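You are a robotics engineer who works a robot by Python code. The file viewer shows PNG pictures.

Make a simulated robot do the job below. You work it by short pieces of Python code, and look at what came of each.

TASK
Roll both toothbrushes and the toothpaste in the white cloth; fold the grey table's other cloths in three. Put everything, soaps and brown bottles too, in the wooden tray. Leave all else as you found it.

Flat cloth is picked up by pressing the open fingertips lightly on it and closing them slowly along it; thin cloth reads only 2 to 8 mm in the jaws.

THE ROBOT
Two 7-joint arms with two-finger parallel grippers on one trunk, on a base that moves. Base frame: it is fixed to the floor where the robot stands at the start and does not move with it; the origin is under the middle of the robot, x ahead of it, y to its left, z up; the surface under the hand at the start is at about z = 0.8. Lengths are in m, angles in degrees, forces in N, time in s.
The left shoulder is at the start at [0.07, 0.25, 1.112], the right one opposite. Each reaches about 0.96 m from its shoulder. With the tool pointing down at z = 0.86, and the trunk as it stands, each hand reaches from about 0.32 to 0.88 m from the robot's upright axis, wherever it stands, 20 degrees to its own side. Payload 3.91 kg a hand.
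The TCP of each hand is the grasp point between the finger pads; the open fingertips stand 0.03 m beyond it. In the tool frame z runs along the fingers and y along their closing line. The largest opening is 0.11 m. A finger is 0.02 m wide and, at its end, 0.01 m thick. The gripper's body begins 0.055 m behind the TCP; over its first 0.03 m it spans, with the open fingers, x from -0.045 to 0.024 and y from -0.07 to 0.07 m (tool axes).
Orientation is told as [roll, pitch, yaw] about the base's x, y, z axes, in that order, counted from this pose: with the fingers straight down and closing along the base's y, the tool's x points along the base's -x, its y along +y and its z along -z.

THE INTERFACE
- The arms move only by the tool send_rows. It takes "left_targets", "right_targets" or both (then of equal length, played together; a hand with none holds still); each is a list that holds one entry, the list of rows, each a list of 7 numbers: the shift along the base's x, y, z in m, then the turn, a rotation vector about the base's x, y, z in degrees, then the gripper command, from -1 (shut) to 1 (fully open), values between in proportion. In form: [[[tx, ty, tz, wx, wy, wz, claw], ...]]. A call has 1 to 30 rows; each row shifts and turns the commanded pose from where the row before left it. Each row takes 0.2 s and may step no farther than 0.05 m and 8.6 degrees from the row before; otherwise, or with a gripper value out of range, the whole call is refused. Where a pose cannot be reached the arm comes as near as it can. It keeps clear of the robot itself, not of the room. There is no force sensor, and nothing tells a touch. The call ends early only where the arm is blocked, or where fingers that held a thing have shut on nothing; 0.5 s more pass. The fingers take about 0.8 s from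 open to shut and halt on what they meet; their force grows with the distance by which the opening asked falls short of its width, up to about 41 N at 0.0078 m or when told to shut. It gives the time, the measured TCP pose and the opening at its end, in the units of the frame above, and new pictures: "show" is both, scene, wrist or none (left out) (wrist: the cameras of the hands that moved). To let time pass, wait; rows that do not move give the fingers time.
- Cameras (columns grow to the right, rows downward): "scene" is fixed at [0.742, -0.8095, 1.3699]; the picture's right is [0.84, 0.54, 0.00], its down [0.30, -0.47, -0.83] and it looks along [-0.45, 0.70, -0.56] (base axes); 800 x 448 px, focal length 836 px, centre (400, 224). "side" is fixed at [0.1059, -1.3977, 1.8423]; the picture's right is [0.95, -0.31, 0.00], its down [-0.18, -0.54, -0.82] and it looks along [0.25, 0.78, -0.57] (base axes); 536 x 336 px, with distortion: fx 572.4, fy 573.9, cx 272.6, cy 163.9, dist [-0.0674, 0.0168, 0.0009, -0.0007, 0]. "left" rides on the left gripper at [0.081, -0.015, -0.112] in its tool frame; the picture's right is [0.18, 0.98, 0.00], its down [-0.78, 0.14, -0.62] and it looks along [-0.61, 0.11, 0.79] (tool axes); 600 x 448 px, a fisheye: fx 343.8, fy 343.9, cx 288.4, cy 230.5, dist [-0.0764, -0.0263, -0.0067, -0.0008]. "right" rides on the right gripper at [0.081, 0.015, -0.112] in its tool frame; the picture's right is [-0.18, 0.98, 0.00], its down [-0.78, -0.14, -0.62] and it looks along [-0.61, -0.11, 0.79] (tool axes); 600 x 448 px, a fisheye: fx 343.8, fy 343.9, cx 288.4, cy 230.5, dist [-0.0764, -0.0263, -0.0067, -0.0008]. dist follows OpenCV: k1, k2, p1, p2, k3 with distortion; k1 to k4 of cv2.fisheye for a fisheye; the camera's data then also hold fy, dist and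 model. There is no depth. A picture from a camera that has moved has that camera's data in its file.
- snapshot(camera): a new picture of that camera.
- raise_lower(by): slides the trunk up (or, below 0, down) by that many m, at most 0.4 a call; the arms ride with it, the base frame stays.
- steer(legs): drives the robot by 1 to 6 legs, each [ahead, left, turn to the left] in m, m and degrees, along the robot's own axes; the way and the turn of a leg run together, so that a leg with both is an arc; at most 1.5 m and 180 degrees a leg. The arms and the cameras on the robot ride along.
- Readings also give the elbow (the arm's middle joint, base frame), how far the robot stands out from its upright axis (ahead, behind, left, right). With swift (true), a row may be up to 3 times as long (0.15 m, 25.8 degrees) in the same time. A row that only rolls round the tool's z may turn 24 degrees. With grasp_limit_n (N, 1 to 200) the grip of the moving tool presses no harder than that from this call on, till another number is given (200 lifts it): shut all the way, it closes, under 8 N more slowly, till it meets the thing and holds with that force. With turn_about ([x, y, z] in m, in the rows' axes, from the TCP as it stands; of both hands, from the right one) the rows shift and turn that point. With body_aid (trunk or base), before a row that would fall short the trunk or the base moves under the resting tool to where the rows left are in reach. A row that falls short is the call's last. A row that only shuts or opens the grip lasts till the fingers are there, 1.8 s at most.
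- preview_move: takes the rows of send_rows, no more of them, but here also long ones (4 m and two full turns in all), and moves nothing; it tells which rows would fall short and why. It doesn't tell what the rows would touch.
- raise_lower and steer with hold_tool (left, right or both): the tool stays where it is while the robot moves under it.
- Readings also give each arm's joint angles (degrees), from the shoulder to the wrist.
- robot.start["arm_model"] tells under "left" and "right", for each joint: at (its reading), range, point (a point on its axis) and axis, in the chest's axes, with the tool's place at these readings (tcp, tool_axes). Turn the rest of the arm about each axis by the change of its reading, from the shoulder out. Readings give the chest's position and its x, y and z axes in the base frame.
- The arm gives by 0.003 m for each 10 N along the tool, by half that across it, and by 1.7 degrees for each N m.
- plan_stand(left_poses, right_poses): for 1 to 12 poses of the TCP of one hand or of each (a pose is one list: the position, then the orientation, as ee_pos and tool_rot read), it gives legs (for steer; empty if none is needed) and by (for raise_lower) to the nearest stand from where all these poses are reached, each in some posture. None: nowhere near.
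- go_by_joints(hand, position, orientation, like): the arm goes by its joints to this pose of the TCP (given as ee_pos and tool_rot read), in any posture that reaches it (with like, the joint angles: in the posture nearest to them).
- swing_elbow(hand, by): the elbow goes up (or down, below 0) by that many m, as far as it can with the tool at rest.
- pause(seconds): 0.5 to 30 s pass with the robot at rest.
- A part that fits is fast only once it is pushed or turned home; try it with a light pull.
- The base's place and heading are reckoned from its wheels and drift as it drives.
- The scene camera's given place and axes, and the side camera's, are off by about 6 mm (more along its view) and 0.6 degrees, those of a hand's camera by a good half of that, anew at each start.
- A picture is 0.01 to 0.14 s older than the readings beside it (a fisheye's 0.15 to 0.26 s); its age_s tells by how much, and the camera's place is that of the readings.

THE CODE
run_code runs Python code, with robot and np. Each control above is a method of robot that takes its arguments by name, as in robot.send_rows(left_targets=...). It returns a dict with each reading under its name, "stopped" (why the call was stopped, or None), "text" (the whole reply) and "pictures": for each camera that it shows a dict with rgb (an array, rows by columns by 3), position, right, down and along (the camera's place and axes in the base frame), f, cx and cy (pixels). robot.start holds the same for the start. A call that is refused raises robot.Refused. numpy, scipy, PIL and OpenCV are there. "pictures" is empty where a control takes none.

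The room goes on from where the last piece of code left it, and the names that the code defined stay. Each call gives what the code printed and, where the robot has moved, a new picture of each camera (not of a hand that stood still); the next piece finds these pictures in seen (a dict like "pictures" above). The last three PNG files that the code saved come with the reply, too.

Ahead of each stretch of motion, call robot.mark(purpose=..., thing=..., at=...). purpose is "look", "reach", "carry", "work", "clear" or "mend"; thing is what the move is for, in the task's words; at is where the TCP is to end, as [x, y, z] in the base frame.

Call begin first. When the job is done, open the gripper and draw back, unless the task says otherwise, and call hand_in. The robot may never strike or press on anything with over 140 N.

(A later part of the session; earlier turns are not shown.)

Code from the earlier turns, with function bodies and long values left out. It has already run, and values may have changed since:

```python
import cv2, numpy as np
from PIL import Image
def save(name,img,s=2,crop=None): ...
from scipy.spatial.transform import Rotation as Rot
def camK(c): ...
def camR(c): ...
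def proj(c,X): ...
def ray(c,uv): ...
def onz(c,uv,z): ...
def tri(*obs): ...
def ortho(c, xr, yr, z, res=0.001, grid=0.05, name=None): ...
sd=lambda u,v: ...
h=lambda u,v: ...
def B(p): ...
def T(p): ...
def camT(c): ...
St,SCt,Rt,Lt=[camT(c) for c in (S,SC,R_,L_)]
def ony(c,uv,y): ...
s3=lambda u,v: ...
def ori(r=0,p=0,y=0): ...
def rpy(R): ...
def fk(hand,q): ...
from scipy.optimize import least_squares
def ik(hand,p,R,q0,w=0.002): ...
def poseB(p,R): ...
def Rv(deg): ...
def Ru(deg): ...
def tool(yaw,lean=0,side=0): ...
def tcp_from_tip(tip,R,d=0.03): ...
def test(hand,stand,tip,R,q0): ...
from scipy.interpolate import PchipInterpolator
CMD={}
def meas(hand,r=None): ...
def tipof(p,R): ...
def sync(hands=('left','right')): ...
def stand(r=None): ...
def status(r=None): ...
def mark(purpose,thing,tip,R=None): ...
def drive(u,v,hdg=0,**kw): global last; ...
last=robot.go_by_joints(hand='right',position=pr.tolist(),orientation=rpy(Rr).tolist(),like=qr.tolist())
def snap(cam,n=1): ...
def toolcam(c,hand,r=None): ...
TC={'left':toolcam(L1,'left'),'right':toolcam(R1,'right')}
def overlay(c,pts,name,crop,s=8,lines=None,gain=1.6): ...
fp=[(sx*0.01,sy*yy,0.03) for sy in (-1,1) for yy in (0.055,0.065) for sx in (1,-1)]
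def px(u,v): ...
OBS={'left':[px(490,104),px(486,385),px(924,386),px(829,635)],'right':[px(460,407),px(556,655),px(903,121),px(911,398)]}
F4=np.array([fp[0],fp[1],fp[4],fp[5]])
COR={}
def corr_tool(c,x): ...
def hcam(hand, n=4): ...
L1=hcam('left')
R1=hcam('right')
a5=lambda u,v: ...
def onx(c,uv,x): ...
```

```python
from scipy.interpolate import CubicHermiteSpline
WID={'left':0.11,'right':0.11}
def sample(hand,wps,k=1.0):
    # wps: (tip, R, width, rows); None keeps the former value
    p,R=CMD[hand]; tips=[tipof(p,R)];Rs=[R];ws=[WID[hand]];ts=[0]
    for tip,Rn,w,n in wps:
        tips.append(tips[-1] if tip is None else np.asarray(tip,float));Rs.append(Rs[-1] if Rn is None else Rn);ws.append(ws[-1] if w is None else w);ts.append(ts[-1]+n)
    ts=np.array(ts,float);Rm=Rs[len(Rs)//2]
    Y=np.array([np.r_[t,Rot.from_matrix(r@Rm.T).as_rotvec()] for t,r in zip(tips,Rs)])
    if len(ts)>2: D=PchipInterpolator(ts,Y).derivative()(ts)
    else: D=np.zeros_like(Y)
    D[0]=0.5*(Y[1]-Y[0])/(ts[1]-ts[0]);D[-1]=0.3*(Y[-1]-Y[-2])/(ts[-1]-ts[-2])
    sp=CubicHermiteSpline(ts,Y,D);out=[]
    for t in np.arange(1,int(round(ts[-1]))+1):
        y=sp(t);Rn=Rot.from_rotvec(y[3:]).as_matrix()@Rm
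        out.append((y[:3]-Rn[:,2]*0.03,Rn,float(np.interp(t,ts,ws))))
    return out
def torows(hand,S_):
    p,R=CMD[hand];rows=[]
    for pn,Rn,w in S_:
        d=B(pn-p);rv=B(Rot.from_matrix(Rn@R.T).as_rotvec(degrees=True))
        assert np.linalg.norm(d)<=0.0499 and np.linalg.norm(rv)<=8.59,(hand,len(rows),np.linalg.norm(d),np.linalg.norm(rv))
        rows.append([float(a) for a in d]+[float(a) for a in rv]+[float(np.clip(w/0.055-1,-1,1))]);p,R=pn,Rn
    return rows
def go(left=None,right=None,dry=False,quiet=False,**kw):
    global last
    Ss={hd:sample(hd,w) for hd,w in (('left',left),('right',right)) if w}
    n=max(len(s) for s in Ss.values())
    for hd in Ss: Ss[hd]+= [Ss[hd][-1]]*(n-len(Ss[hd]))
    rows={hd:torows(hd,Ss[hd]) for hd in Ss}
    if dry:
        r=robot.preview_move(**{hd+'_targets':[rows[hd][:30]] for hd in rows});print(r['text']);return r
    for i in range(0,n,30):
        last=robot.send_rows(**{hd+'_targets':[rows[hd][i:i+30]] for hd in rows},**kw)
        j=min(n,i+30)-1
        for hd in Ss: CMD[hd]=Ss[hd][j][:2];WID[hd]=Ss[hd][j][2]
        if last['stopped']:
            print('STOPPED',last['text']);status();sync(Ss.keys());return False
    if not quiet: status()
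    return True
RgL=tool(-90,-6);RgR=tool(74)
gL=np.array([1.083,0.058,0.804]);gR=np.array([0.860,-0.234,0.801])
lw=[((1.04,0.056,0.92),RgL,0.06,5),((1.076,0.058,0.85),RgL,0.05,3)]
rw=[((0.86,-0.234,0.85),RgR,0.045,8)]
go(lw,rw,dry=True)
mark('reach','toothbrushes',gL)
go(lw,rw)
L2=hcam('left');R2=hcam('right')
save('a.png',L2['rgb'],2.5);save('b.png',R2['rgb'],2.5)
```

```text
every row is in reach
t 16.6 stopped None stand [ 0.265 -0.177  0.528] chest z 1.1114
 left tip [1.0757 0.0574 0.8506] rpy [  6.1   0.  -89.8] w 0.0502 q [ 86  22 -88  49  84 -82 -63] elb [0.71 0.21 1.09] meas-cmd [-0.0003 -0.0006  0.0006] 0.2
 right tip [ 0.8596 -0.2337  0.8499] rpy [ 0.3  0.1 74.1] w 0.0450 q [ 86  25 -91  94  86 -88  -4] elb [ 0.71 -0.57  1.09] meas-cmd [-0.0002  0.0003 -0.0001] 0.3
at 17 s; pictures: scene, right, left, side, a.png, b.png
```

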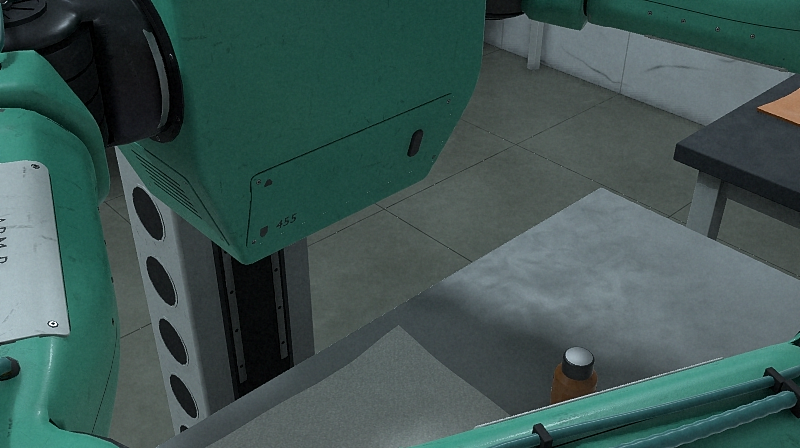

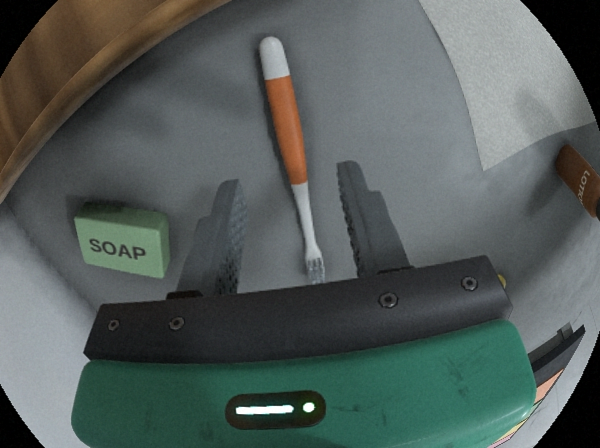

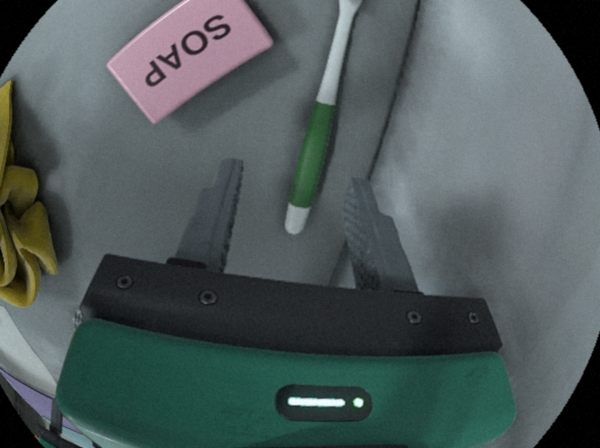

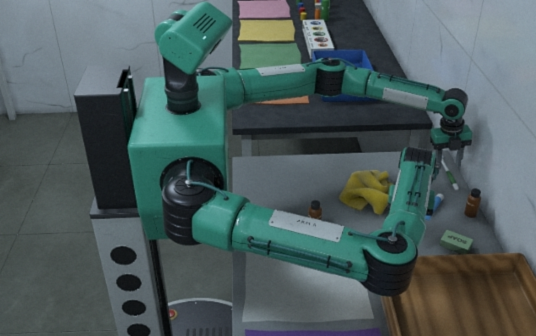

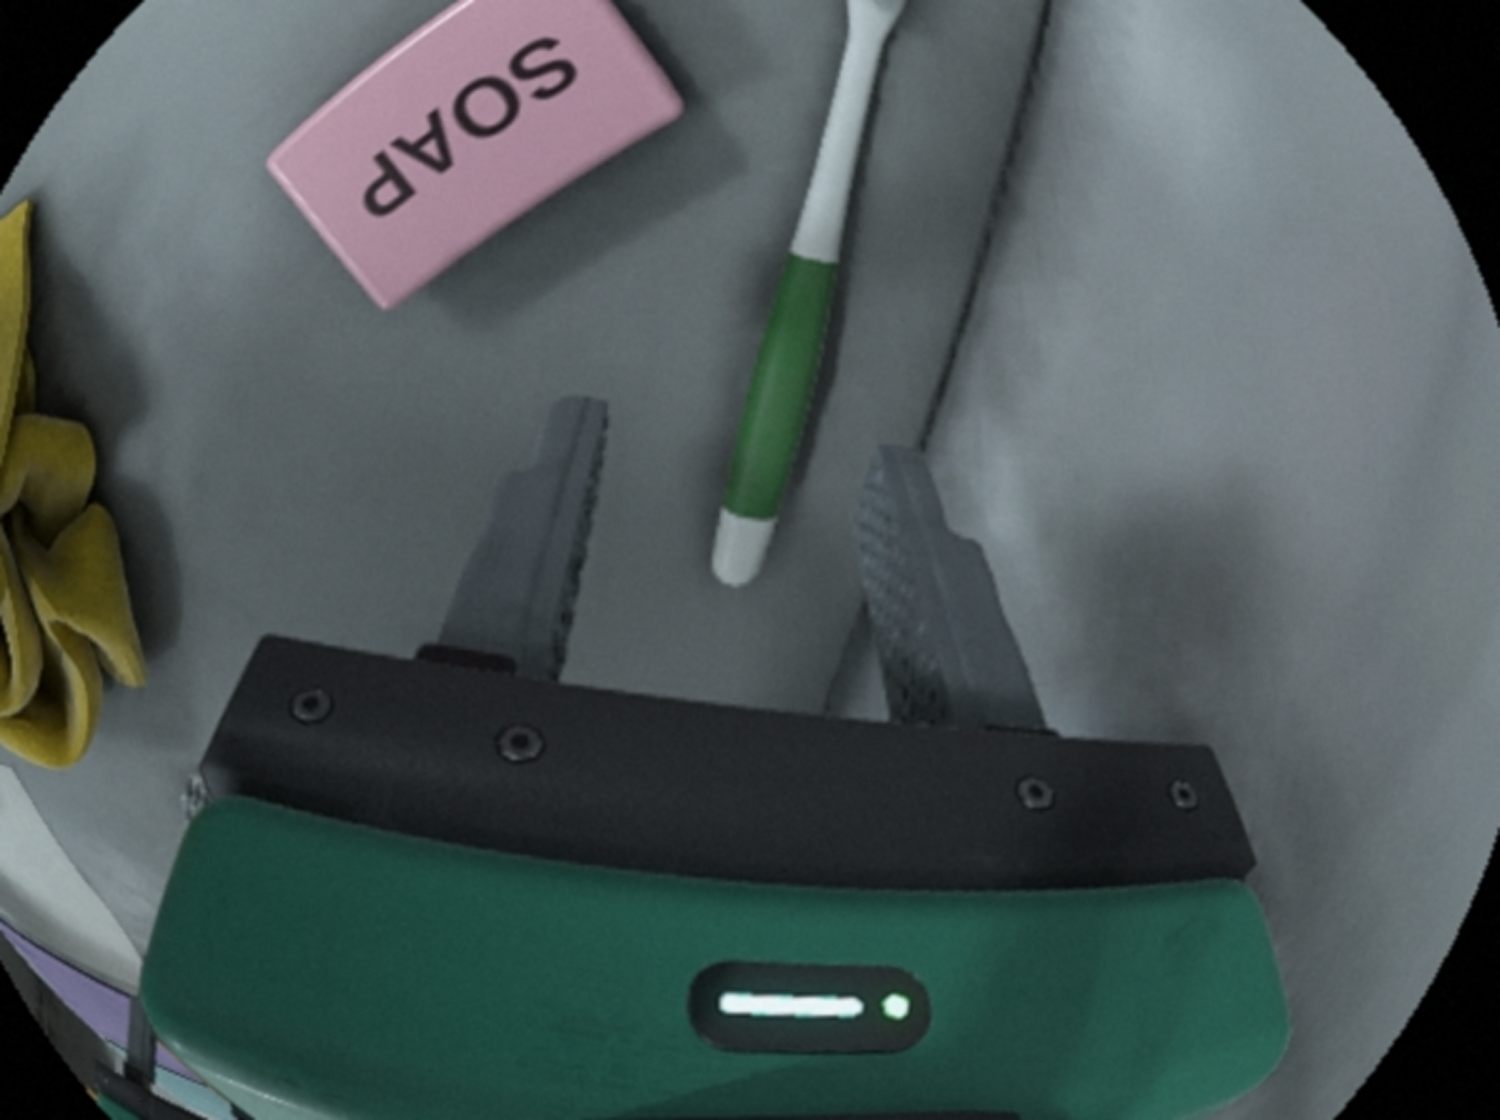

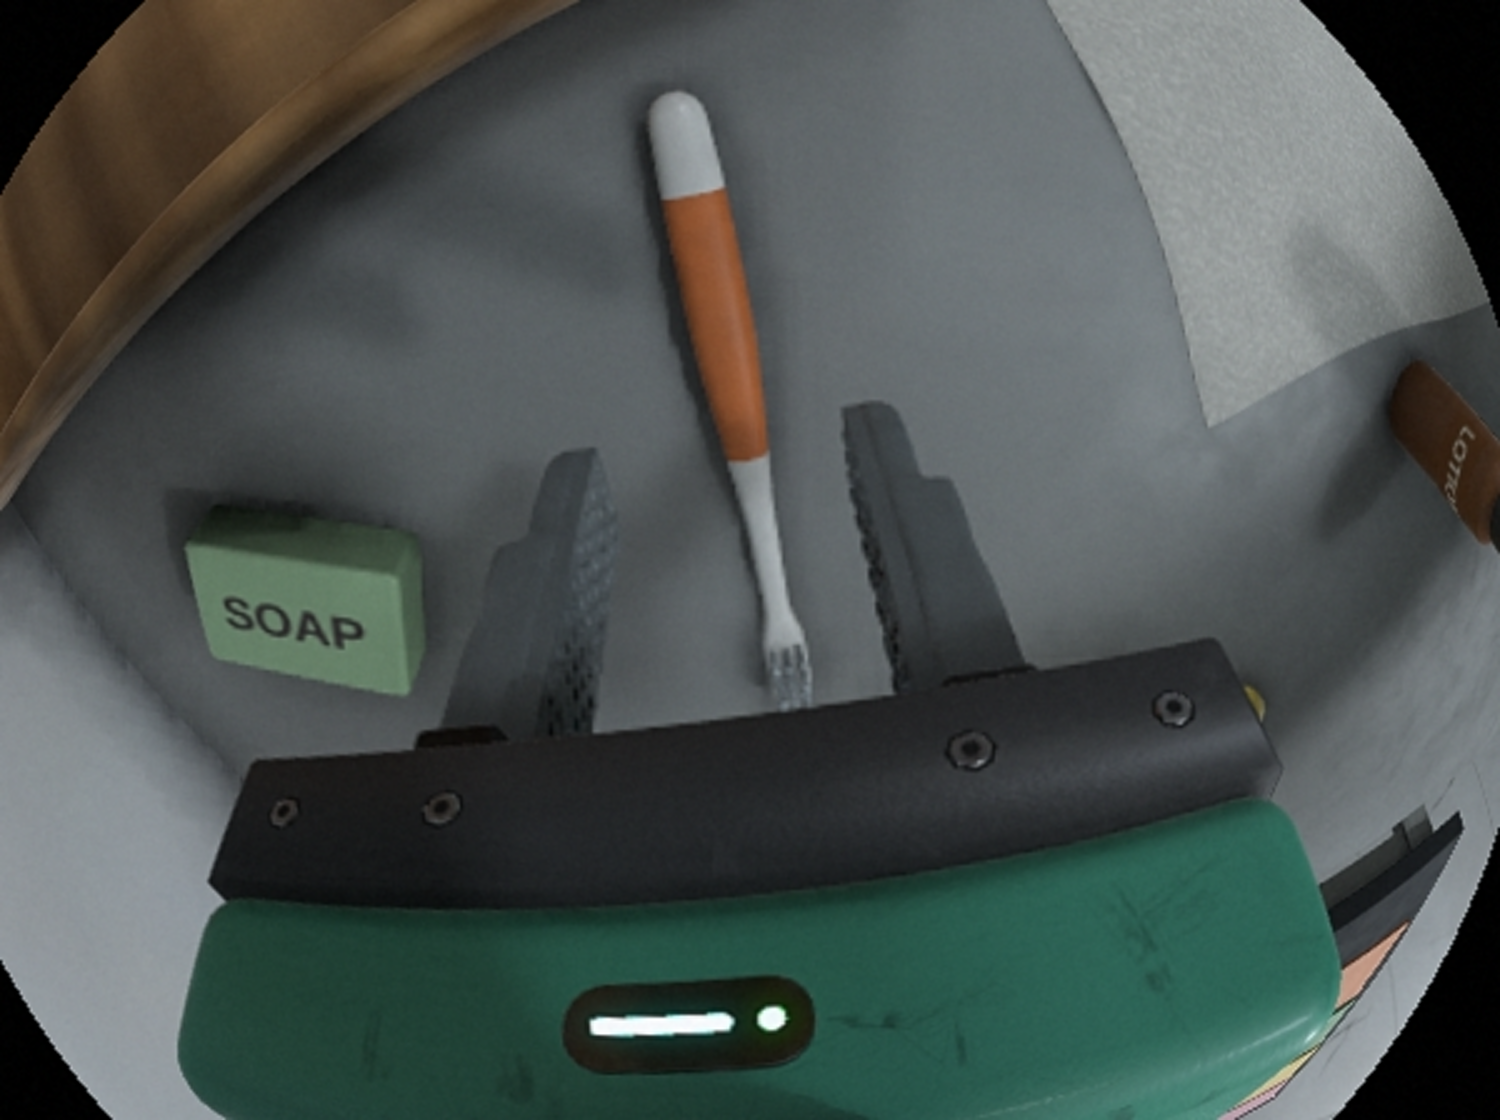

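```python
print(tri((L1,a5(828,732)),(L2,h(750,517))),tri((L1,a5(923,462)),(L2,h(815,257))),tri((L1,a5(567,441)),(L2,h(385,308))),tri((L1,a5(870,303)),(L2,h(683,107))))
print('L on z',onz(L2,h(750,517),0.81).round(4),onz(L2,h(815,257),0.81).round(4),'edge',onz(L2,h(990,230),0.8).round(4))
print('R on z',onz(R2,h(694,196),0.81).round(4),onz(R2,h(748,461),0.81).round(4),'white corner',onz(R2,h(1208,428),0.802).round(4))
save('a.png',R1['rgb'],6,(110,50,440,250))
```

```text
(array([1.092 , 0.0186, 0.8092]), array([0.0005, 0.0005])) (array([1.0935, 0.0887, 0.8077]), array([0.0003, 0.0003])) (array([1.0019, 0.0728, 0.8236]), array([0.0004, 0.0004])) (array([1.0571, 0.1207, 0.8252]), array([0.0004, 0.0004]))
L on z [1.0921 0.0187 0.81  ] [1.0927 0.0897 0.81  ] edge [1.1368 0.1035 0.8   ]
R on z [ 0.8456 -0.2769  0.81  ] [ 0.8637 -0.2124  0.81  ] white corner [ 0.7409 -0.1647  0.802 ]
at 17 s; pictures: a.png
```

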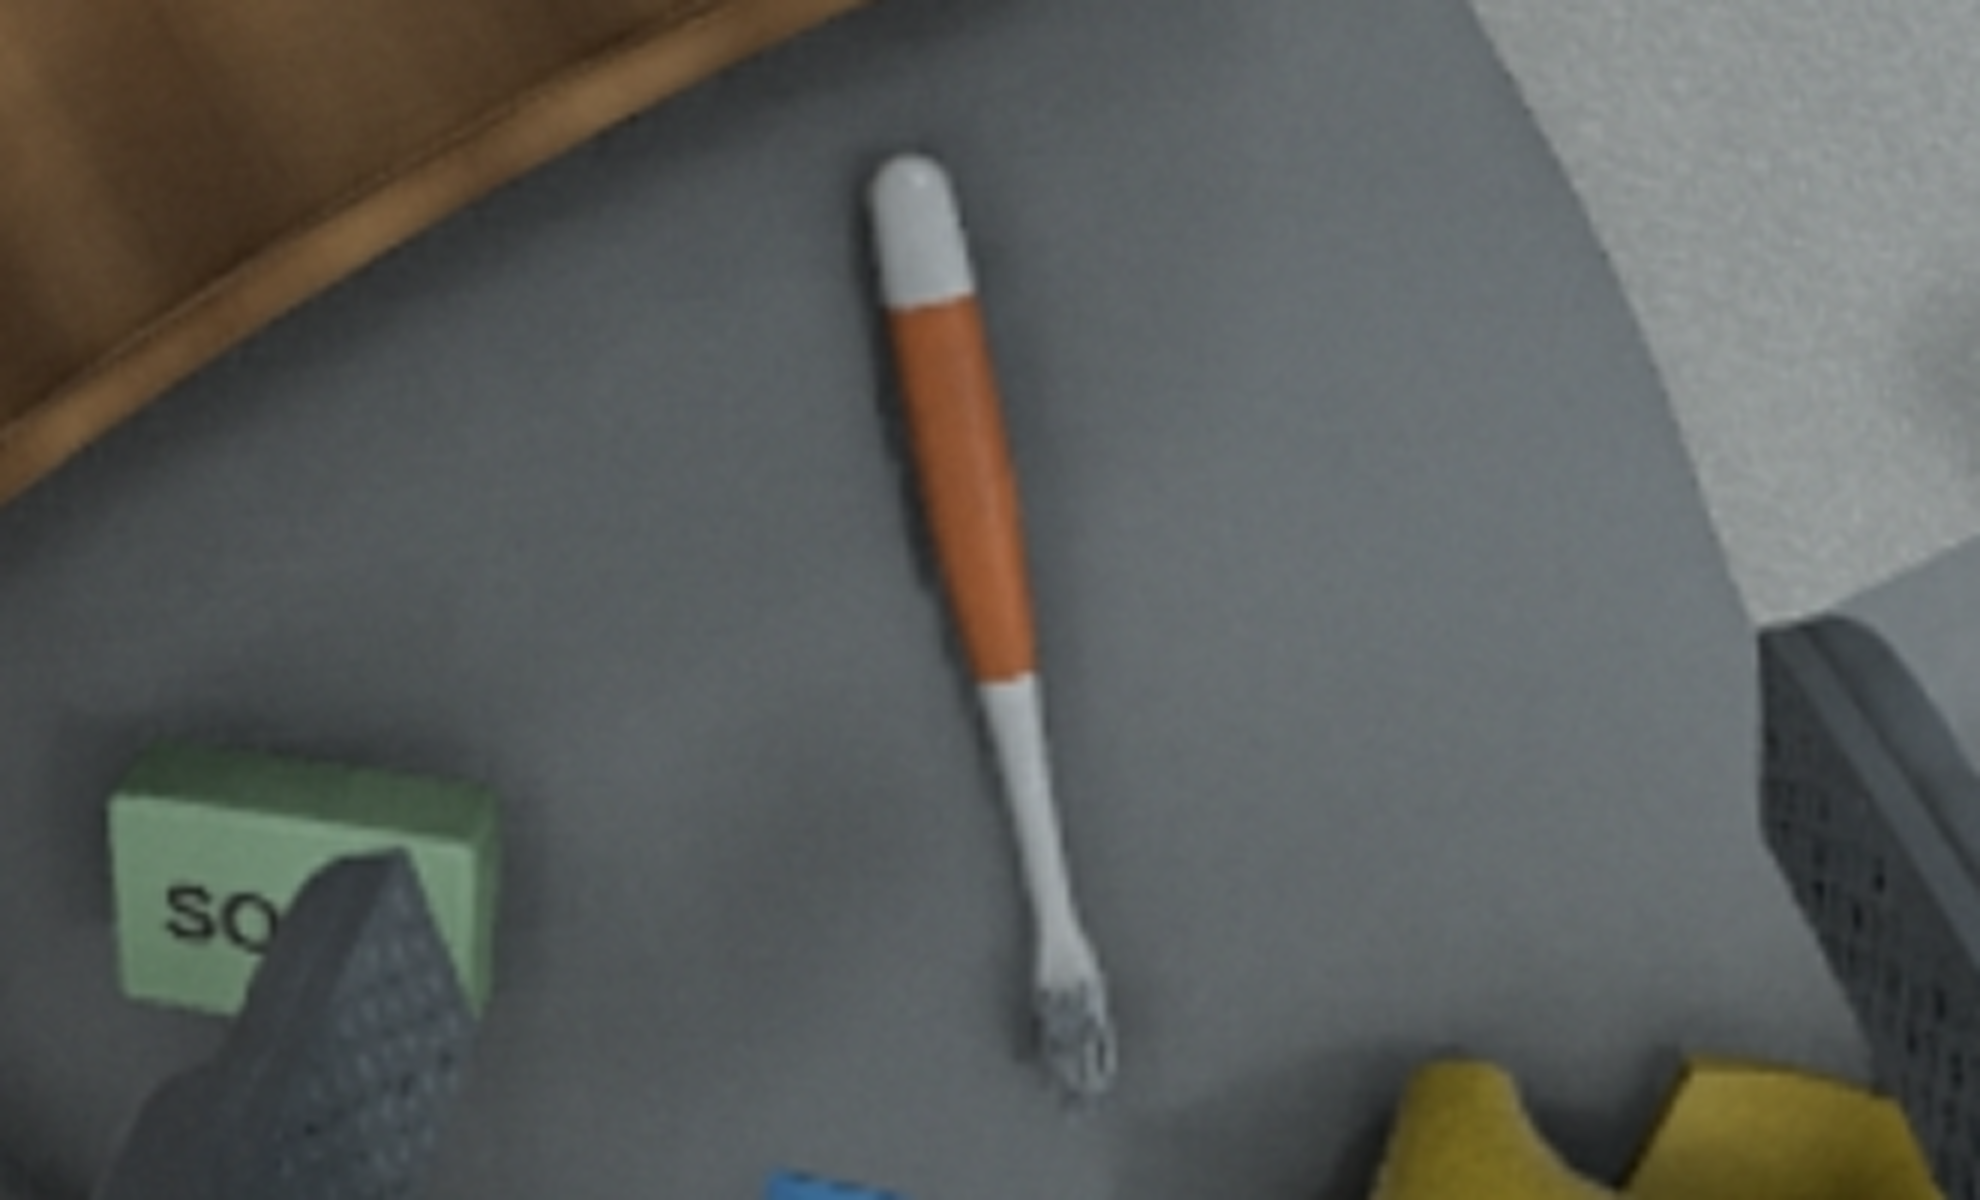

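```python
a6=lambda u,v:(110+(u+.5)/6-.5,50+(v+.5)/6-.5)
print(tri((R1,a6(930,302)),(R2,h(694,196))),tri((R1,a6(1007,680)),(R2,h(748,461))))
print('soap',tri((R1,a6(110,798)),(R2,h(187,548))),tri((R1,a6(476,848)),(R2,h(399,579))),tri((R1,a6(125,995)),(R2,h(213,657))),onz(R2,h(408,695),0.826))
print('soap base',tri((R1,a6(498,795)),(R2,h(420,537))))
```

```text
(array([ 0.8468, -0.2774,  0.8067]), array([0.0014, 0.0014])) (array([ 0.8606, -0.2212,  0.8268]), array([0.0006, 0.0006]))
soap (array([ 1.0278, -0.2684,  0.8099]), array([0.0011, 0.0011])) (array([ 0.9651, -0.2254,  0.8121]), array([0.0012, 0.0012])) (array([ 1.052 , -0.2323,  0.8135]), array([0.0008, 0.0008])) [ 0.98004674 -0.19628888  0.826     ]
soap base (array([ 0.9707, -0.2216,  0.7831]), array([0.0014, 0.0014]))
at 17 s; pictures: none, as the robot has not moved
```

```python
gL=np.array([1.086,0.058,0.8025]);gR=np.array([0.858,-0.234,0.8005])
mark('reach','toothbrushes',gL)
go([(gL,None,0.042,4)],[(gR,None,0.036,4)])
go([(None,None,0.0,1)],[(None,None,0.0,1)],grasp_limit_n=15)
```

```text
t 18.0 stopped None stand [ 0.265 -0.177  0.528] chest z 1.112
 left tip [1.085  0.0568 0.8064] rpy [  5.6  -0.1 -89.9] w 0.0421 q [ 83  18 -90  42  85 -79 -66] elb [0.71 0.18 1.07] meas-cmd [-0.0008 -0.0012  0.004 ] 0.4
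 right tip [ 0.8571 -0.234   0.8003] rpy [-0.2  0.  74.2] w 0.0351 q [ 83  24 -94  93  83 -84  -4] elb [ 0.71 -0.57  1.07] meas-cmd [-0.001  -0.     -0.0002] 0.3
t 20.7 stopped None stand [ 0.265 -0.177  0.528] chest z 1.1119
 left tip [1.0854 0.0568 0.8053] rpy [  5.9  -0.1 -90.2] w 0.0148 q [ 83  19 -89  42  84 -78 -66] elb [0.71 0.18 1.07] meas-cmd [-0.0006 -0.0011  0.0028] 0.2
 right tip [ 0.8576 -0.234   0.8011] rpy [ 0.   0.1 74.2] w 0.0143 q [ 83  24 -93  93  83 -84  -5] elb [ 0.71 -0.57  1.06] meas-cmd [-0.0004  0.      0.0006] 0.2
at 21 s; pictures: scene, right, left, side
```

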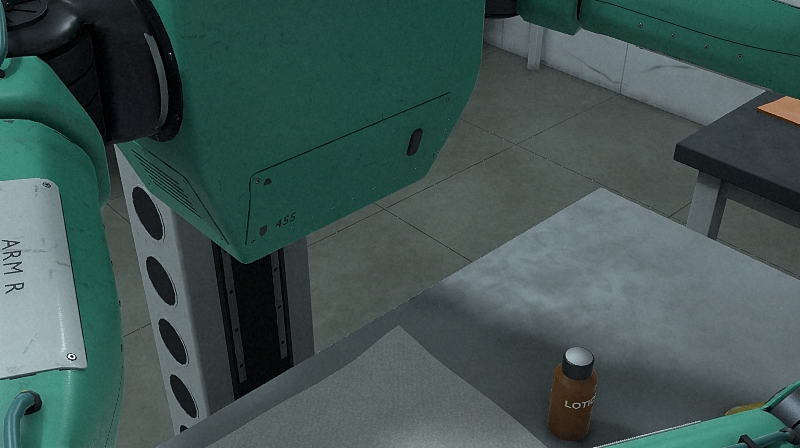

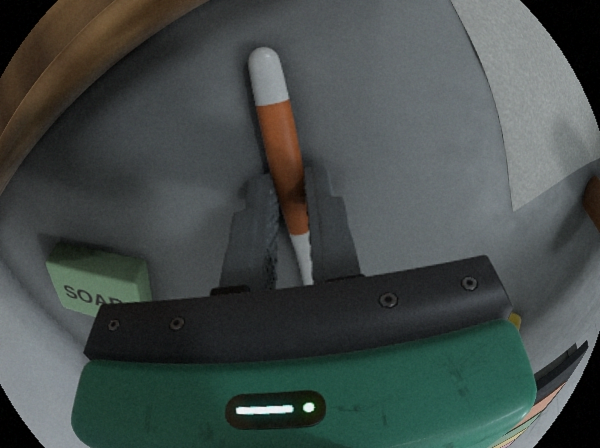

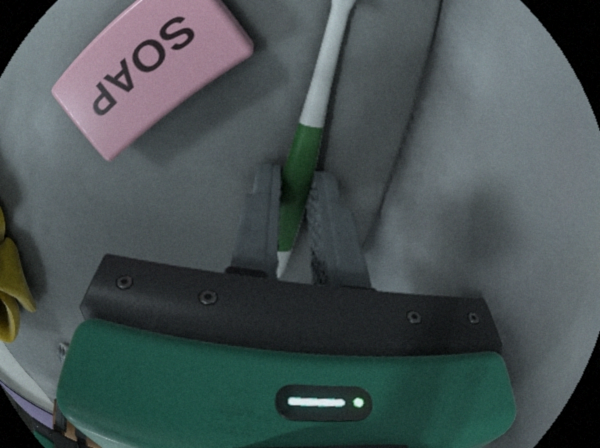

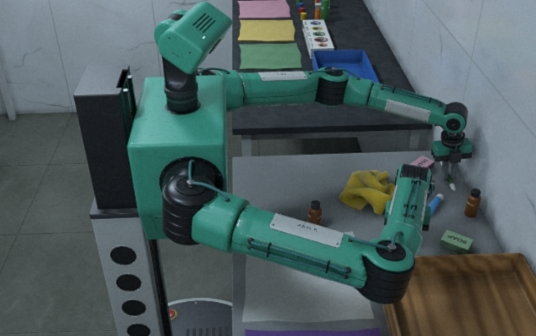

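```python
RL=tool(-90);RR=tool(90)
pO=np.array([0.640,-0.342,0.8055])
lw=[((1.078,0.058,0.86),None,None,3),((1.02,0.04,0.92),None,None,3),((0.88,-0.02,0.94),RL,None,5)]
rw=[((0.857,-0.236,0.87),None,None,3),((0.76,-0.28,0.915),tool(82),None,4),((0.648,-0.337,0.885),RR,None,4),((0.640,-0.342,0.83),RR,None,3)]
mark('carry','orange toothbrush',pO)
go(lw,rw)
R3=hcam('right');L3=hcam('left')
ortho(R3,(0.42,0.82),(-0.52,-0.1),0.803,res=0.0005,name='o2.png')
save('a.png',L3['rgb'],2.5)
```

```text
t 24.4 stopped None stand [ 0.265 -0.177  0.528] chest z 1.1112
 left tip [ 0.8798 -0.0211  0.9405] rpy [  0.    0.1 -90. ] w 0.0148 q [ 94  35 -88  94  93 -94 -31] elb [0.67 0.29 1.13] meas-cmd [-0.0002 -0.0011  0.0005] 0.1
 right tip [ 0.6396 -0.3419  0.8304] rpy [ 0.  -0.1 90.1] w 0.0143 q [ 82  48 -94 138  79 -87   0] elb [ 0.62 -0.71  1.07] meas-cmd [-0.0004  0.      0.0004] 0.2
at 24 s; pictures: scene, right, left, side, o2.png, a.png
```

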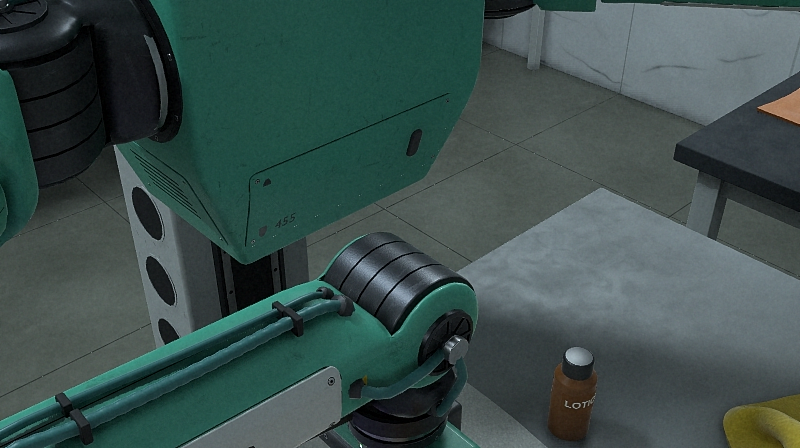

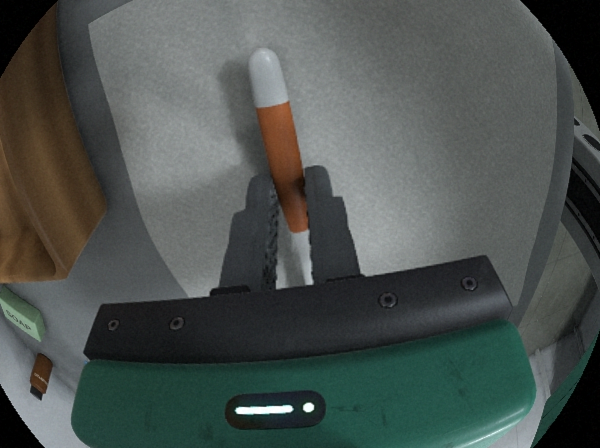

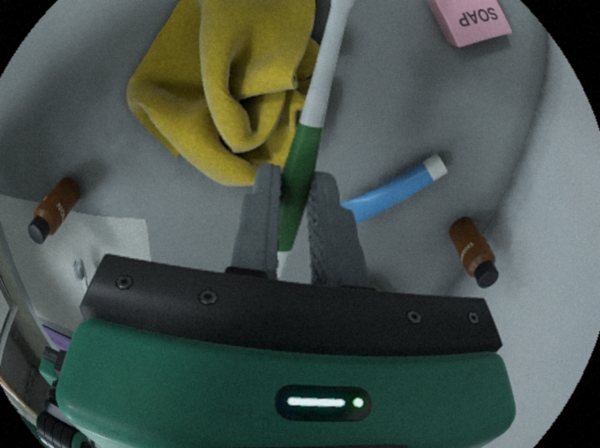

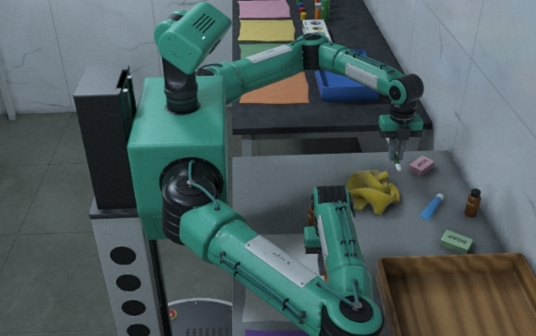

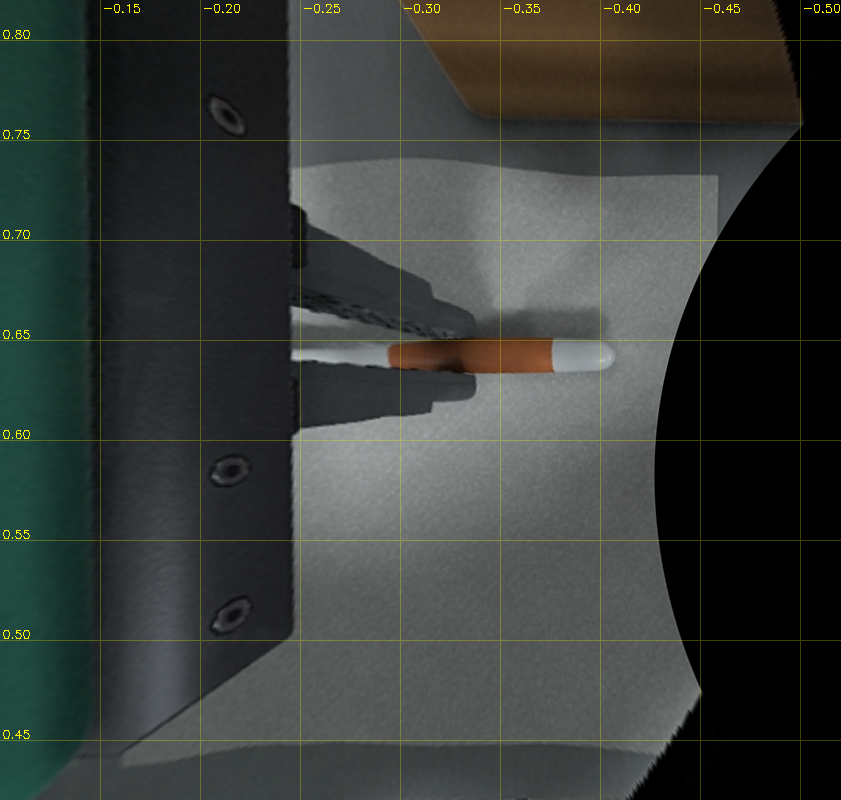

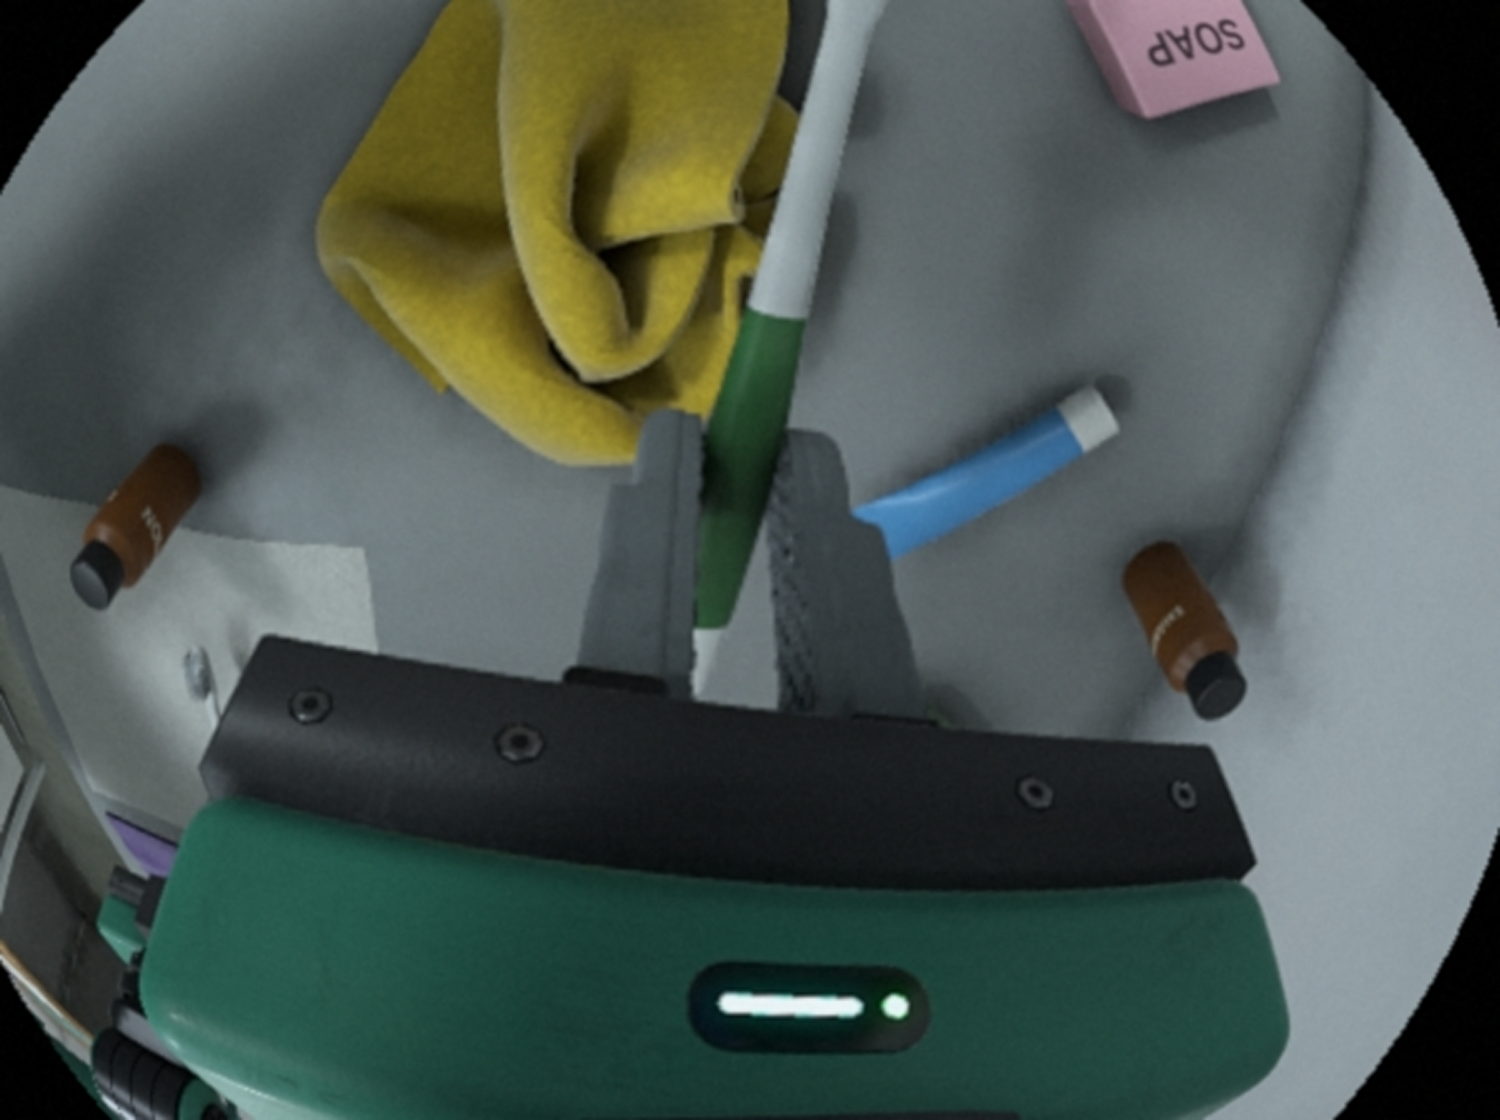

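```python
pO=np.array([0.639,-0.338,0.805])
mark('carry','orange toothbrush',pO)
go(right=[(pO,None,None,3)],quiet=True);status()
mark('clear','orange toothbrush',(0.68,-0.58,0.93))
go(right=[(None,None,0.03,1)],quiet=True)
pG=np.array([0.614,-0.344,0.835])
lw=[(None,None,None,3),((0.76,-0.18,0.935),None,None,5),((0.635,-0.32,0.90),None,None,5),(pG,None,None,4)]
rw=[((0.639,-0.340,0.86),None,None,3),((0.655,-0.46,0.92),None,0.04,4),((0.68,-0.58,0.93),None,0.04,4)]
mark('carry','green toothbrush',pG)
go(lw,rw)
R3=hcam('right');L3=hcam('left')
ortho(L3,(0.42,0.82),(-0.52,-0.1),0.808,res=0.0005,name='o1.png')
ortho(R3,(0.42,0.82),(-0.52,-0.1),0.808,res=0.0005,name='o2.png')
```

```text
t 25.4 stopped None stand [ 0.265 -0.177  0.528] chest z 1.1112
 left tip [ 0.8799 -0.0212  0.9405] rpy [  0.    0.1 -90. ] w 0.0148 q [ 94  35 -88  94  93 -94 -31] elb [0.67 0.29 1.13] meas-cmd [-0.0001 -0.0012  0.0005] 0.1
 right tip [ 0.6385 -0.3376  0.8055] rpy [ 0.  -0.1 90.2] w 0.0143 q [ 80  47 -96 137  75 -86   0] elb [ 0.62 -0.71  1.06] meas-cmd [-0.0005  0.0003  0.0005] 0.2
Traceback (most recent call last):
  File "code16", line 11, in <module>
    go(lw,rw)
    ~~^^^^^^^
  File "code11", line 31, in go
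    rows={hd:torows(hd,Ss[hd]) for hd in Ss}
             ~~~~~~^^^^^^^^^^^
  File "code11", line 23, in torows
    assert np.linalg.norm(d)<=0.0499 and np.linalg.norm(rv)<=8.59,(hand,len(rows),np.linalg.norm(d),np.linalg.norm(rv))
           ^^^^^^^^^^^^^^^^^^^^^^^^^^^^^^^^^^^^^^^^^^^^^^^^^^^^^^
AssertionError: ('left', 5, np.float64(0.049951929347200406), np.float64(0.0))
at 26 s; pictures: scene, right, side
```

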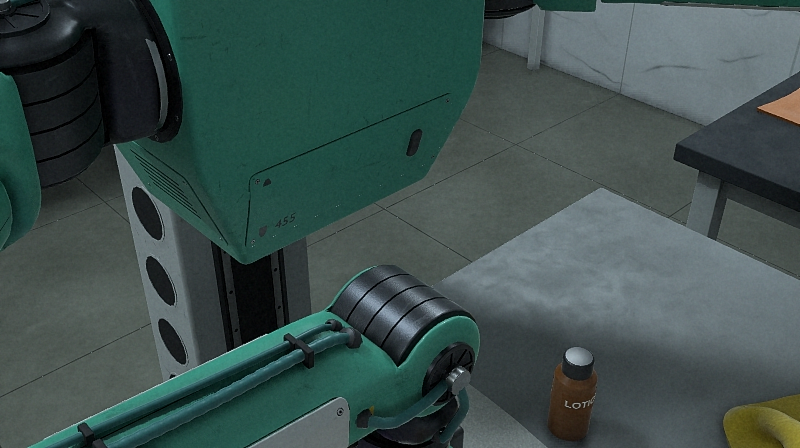

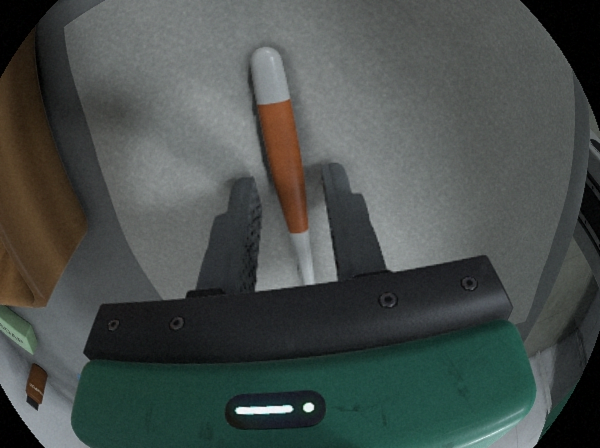

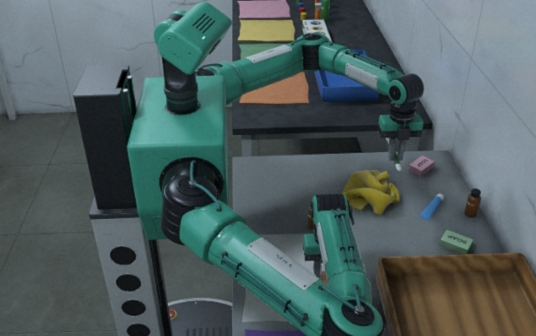

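```python
def go(left=None,right=None,dry=False,quiet=False,**kw):
    global last
    for k in (1,1.08,1.16,1.25,1.4,1.6,1.8,2.1,2.5,3):
        def sc(w):
            ts=np.round(np.cumsum([a[3] for a in w])*k);ns=np.diff(np.r_[0,ts]);return [(a[0],a[1],a[2],n) for a,n in zip(w,ns)]
        Ss={hd:sample(hd,sc(w)) for hd,w in (('left',left),('right',right)) if w}
        n=max(len(s) for s in Ss.values())
        for hd in Ss: Ss[hd]+= [Ss[hd][-1]]*(n-len(Ss[hd]))
        try: rows={hd:torows(hd,Ss[hd]) for hd in Ss};break
        except AssertionError: rows=None
    assert rows
    if dry:
        r=robot.preview_move(**{hd+'_targets':[rows[hd][:30]] for hd in rows});print(n,'rows:',r['text']);return r
    for i in range(0,n,30):
        last=robot.send_rows(**{hd+'_targets':[rows[hd][i:i+30]] for hd in rows},**kw)
        j=min(n,i+30)-1
        for hd in Ss: CMD[hd]=Ss[hd][j][:2];WID[hd]=Ss[hd][j][2]
        if last['stopped']:
            print('STOPPED',last['text']);status();sync(Ss.keys());raise RuntimeError('stopped')
    if not quiet: status()
    return True
r=go(lw,rw,dry=True)
if 'every row' in r['text']:
    go(lw,rw)
    R3=hcam('right');L3=hcam('left')
    ortho(L3,(0.42,0.82),(-0.52,-0.1),0.808,res=0.0005,name='o1.png')
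    ortho(R3,(0.42,0.82),(-0.52,-0.1),0.808,res=0.0005,name='o2.png')
```

```text
18 rows: every row is in reach
t 31.3 stopped None stand [ 0.265 -0.177  0.528] chest z 1.1098
 left tip [ 0.6134 -0.344   0.8352] rpy [ -0.2   0.  -90. ] w 0.0148 q [ 86  -7 -95 105  85 -86  21] elb [0.73 0.01 1.08] meas-cmd [-0.0005  0.      0.0002] 0.2
 right tip [ 0.68   -0.5791  0.9298] rpy [-0.2  0.  90.1] w 0.0385 q [ 90  84 -83 128  94 -96 -45] elb [ 0.4  -0.82  1.11] meas-cmd [-0.0002  0.0009 -0.0002] 0.2
at 31 s; pictures: scene, right, left, side, o1.png, o2.png
```

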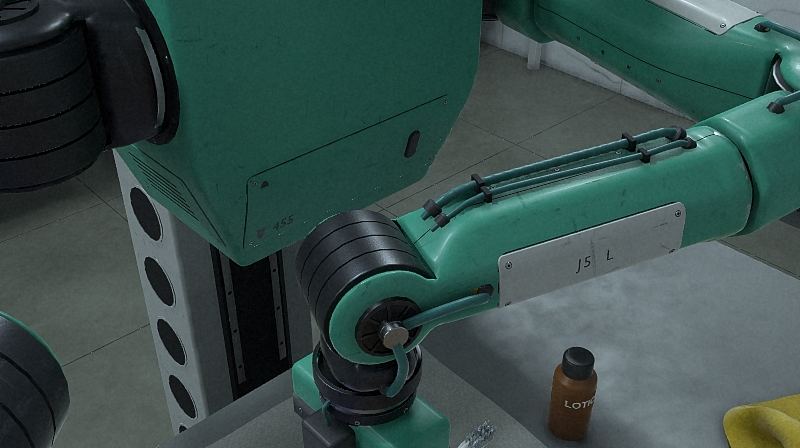

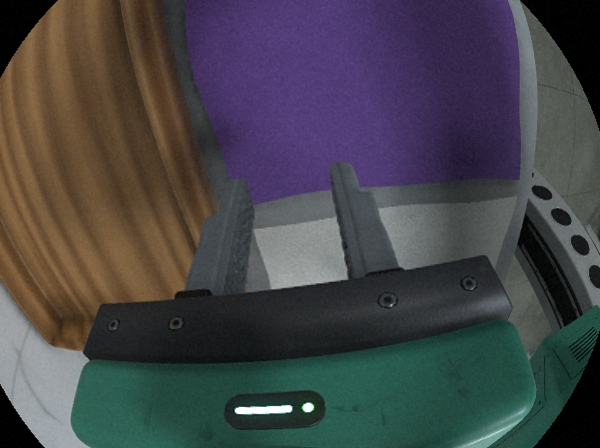

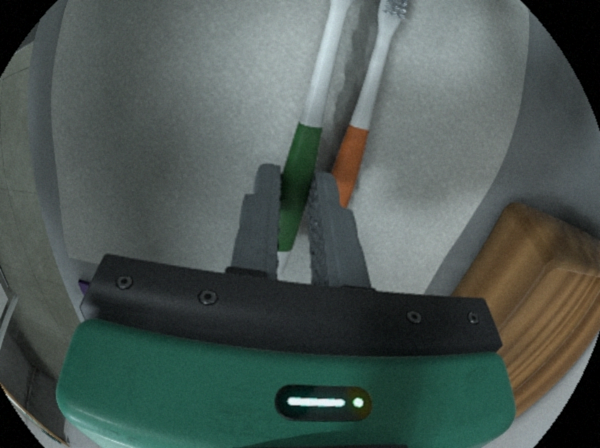

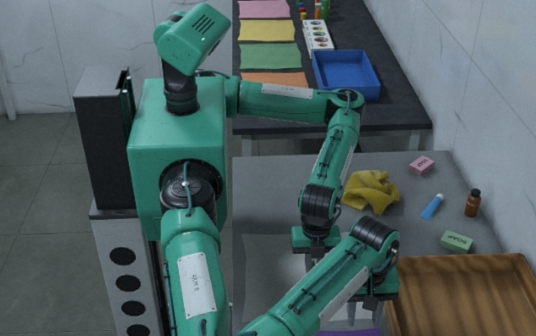

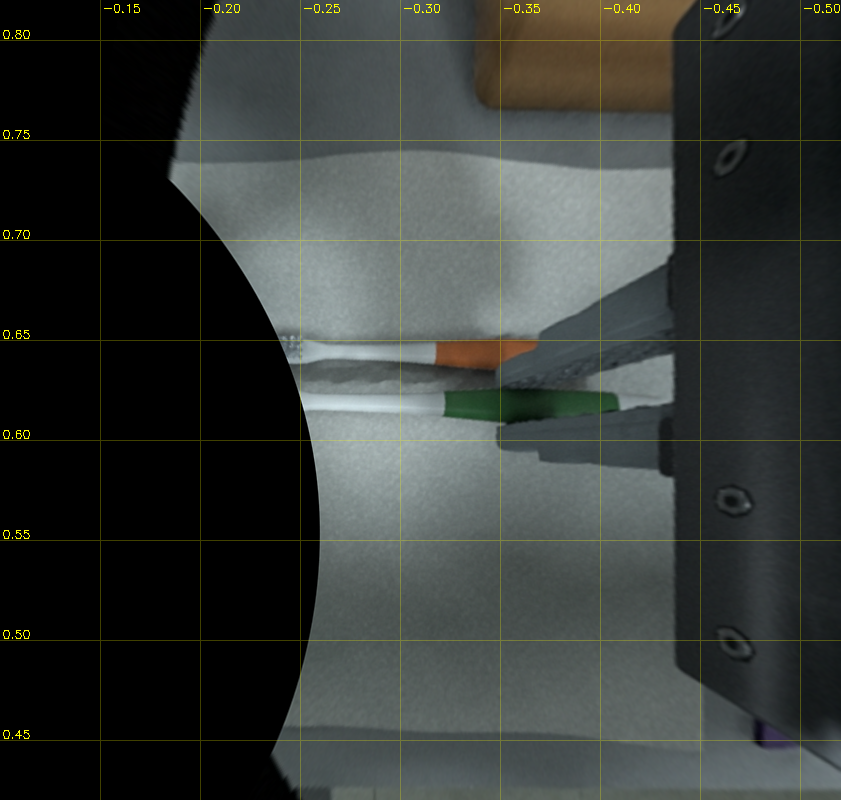

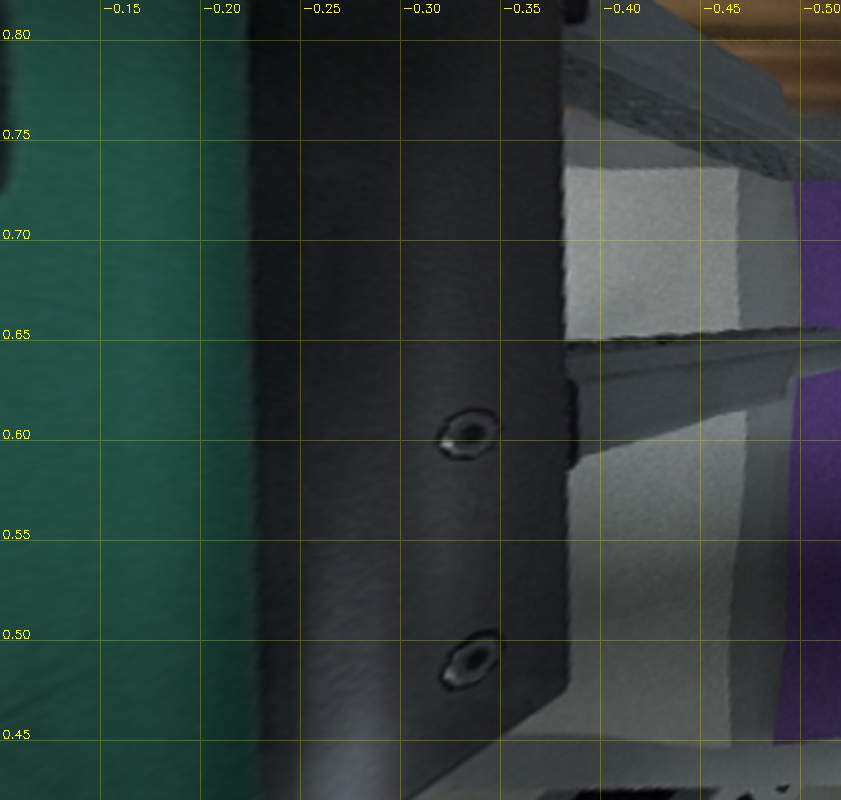

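```python
pG=np.array([0.6145,-0.346,0.8085])
mark('carry','green toothbrush',pG)
go([(pG,None,None,3)])
go([(None,None,0.022,1)],quiet=True)
Rt_=tool(-132);pT=np.array([1.001,-0.075,0.85])
lw=[((0.6135,-0.346,0.86),None,0.022,3),((0.70,-0.28,0.92),tool(-98),0.035,4),((0.95,-0.11,0.905),tool(-128),0.05,7),(pT,Rt_,0.05,3)]
mark('reach','toothpaste',pT)
go(lw)
L4=hcam('left')
ortho(L4,(0.88,1.15),(-0.22,0.05),0.811,res=0.0003,name='o1.png')
save('a.png',snap('side',4)['rgb'],5,(220,180,480,336))
```

```text
t 32.3 stopped None stand [ 0.265 -0.177  0.528] chest z 1.1121
 left tip [ 0.6146 -0.3465  0.8094] rpy [ -0.2   0.  -89.9] w 0.0148 q [ 85  -7 -98 104  83 -84  21] elb [0.72 0.01 1.07] meas-cmd [ 0.0002 -0.0005  0.0009] 0.2
 right tip [ 0.6799 -0.5793  0.9296] rpy [-0.2  0.  90.1] w 0.0385 q [ 90  84 -83 128  94 -95 -45] elb [ 0.4  -0.82  1.11] meas-cmd [-0.0002  0.0007 -0.0004] 0.2
t 36.8 stopped None stand [ 0.265 -0.177  0.528] chest z 1.1095
 left tip [ 1.001  -0.0756  0.8504] rpy [-1.000e-01 -1.000e-01 -1.319e+02] w 0.0507 q [ 87  16 -91  61  89 -87 -88] elb [0.72 0.17 1.09] meas-cmd [ 0.0001 -0.0006  0.0004] 0.2
 right tip [ 0.68  -0.579  0.93 ] rpy [-0.3 -0.1 90.2] w 0.0385 q [ 91  84 -84 128  94 -96 -45] elb [ 0.4  -0.82  1.11] meas-cmd [-0.0002  0.0009 -0.    ] 0.4
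at 37 s; pictures: scene, left, side, o1.png, a.png
```

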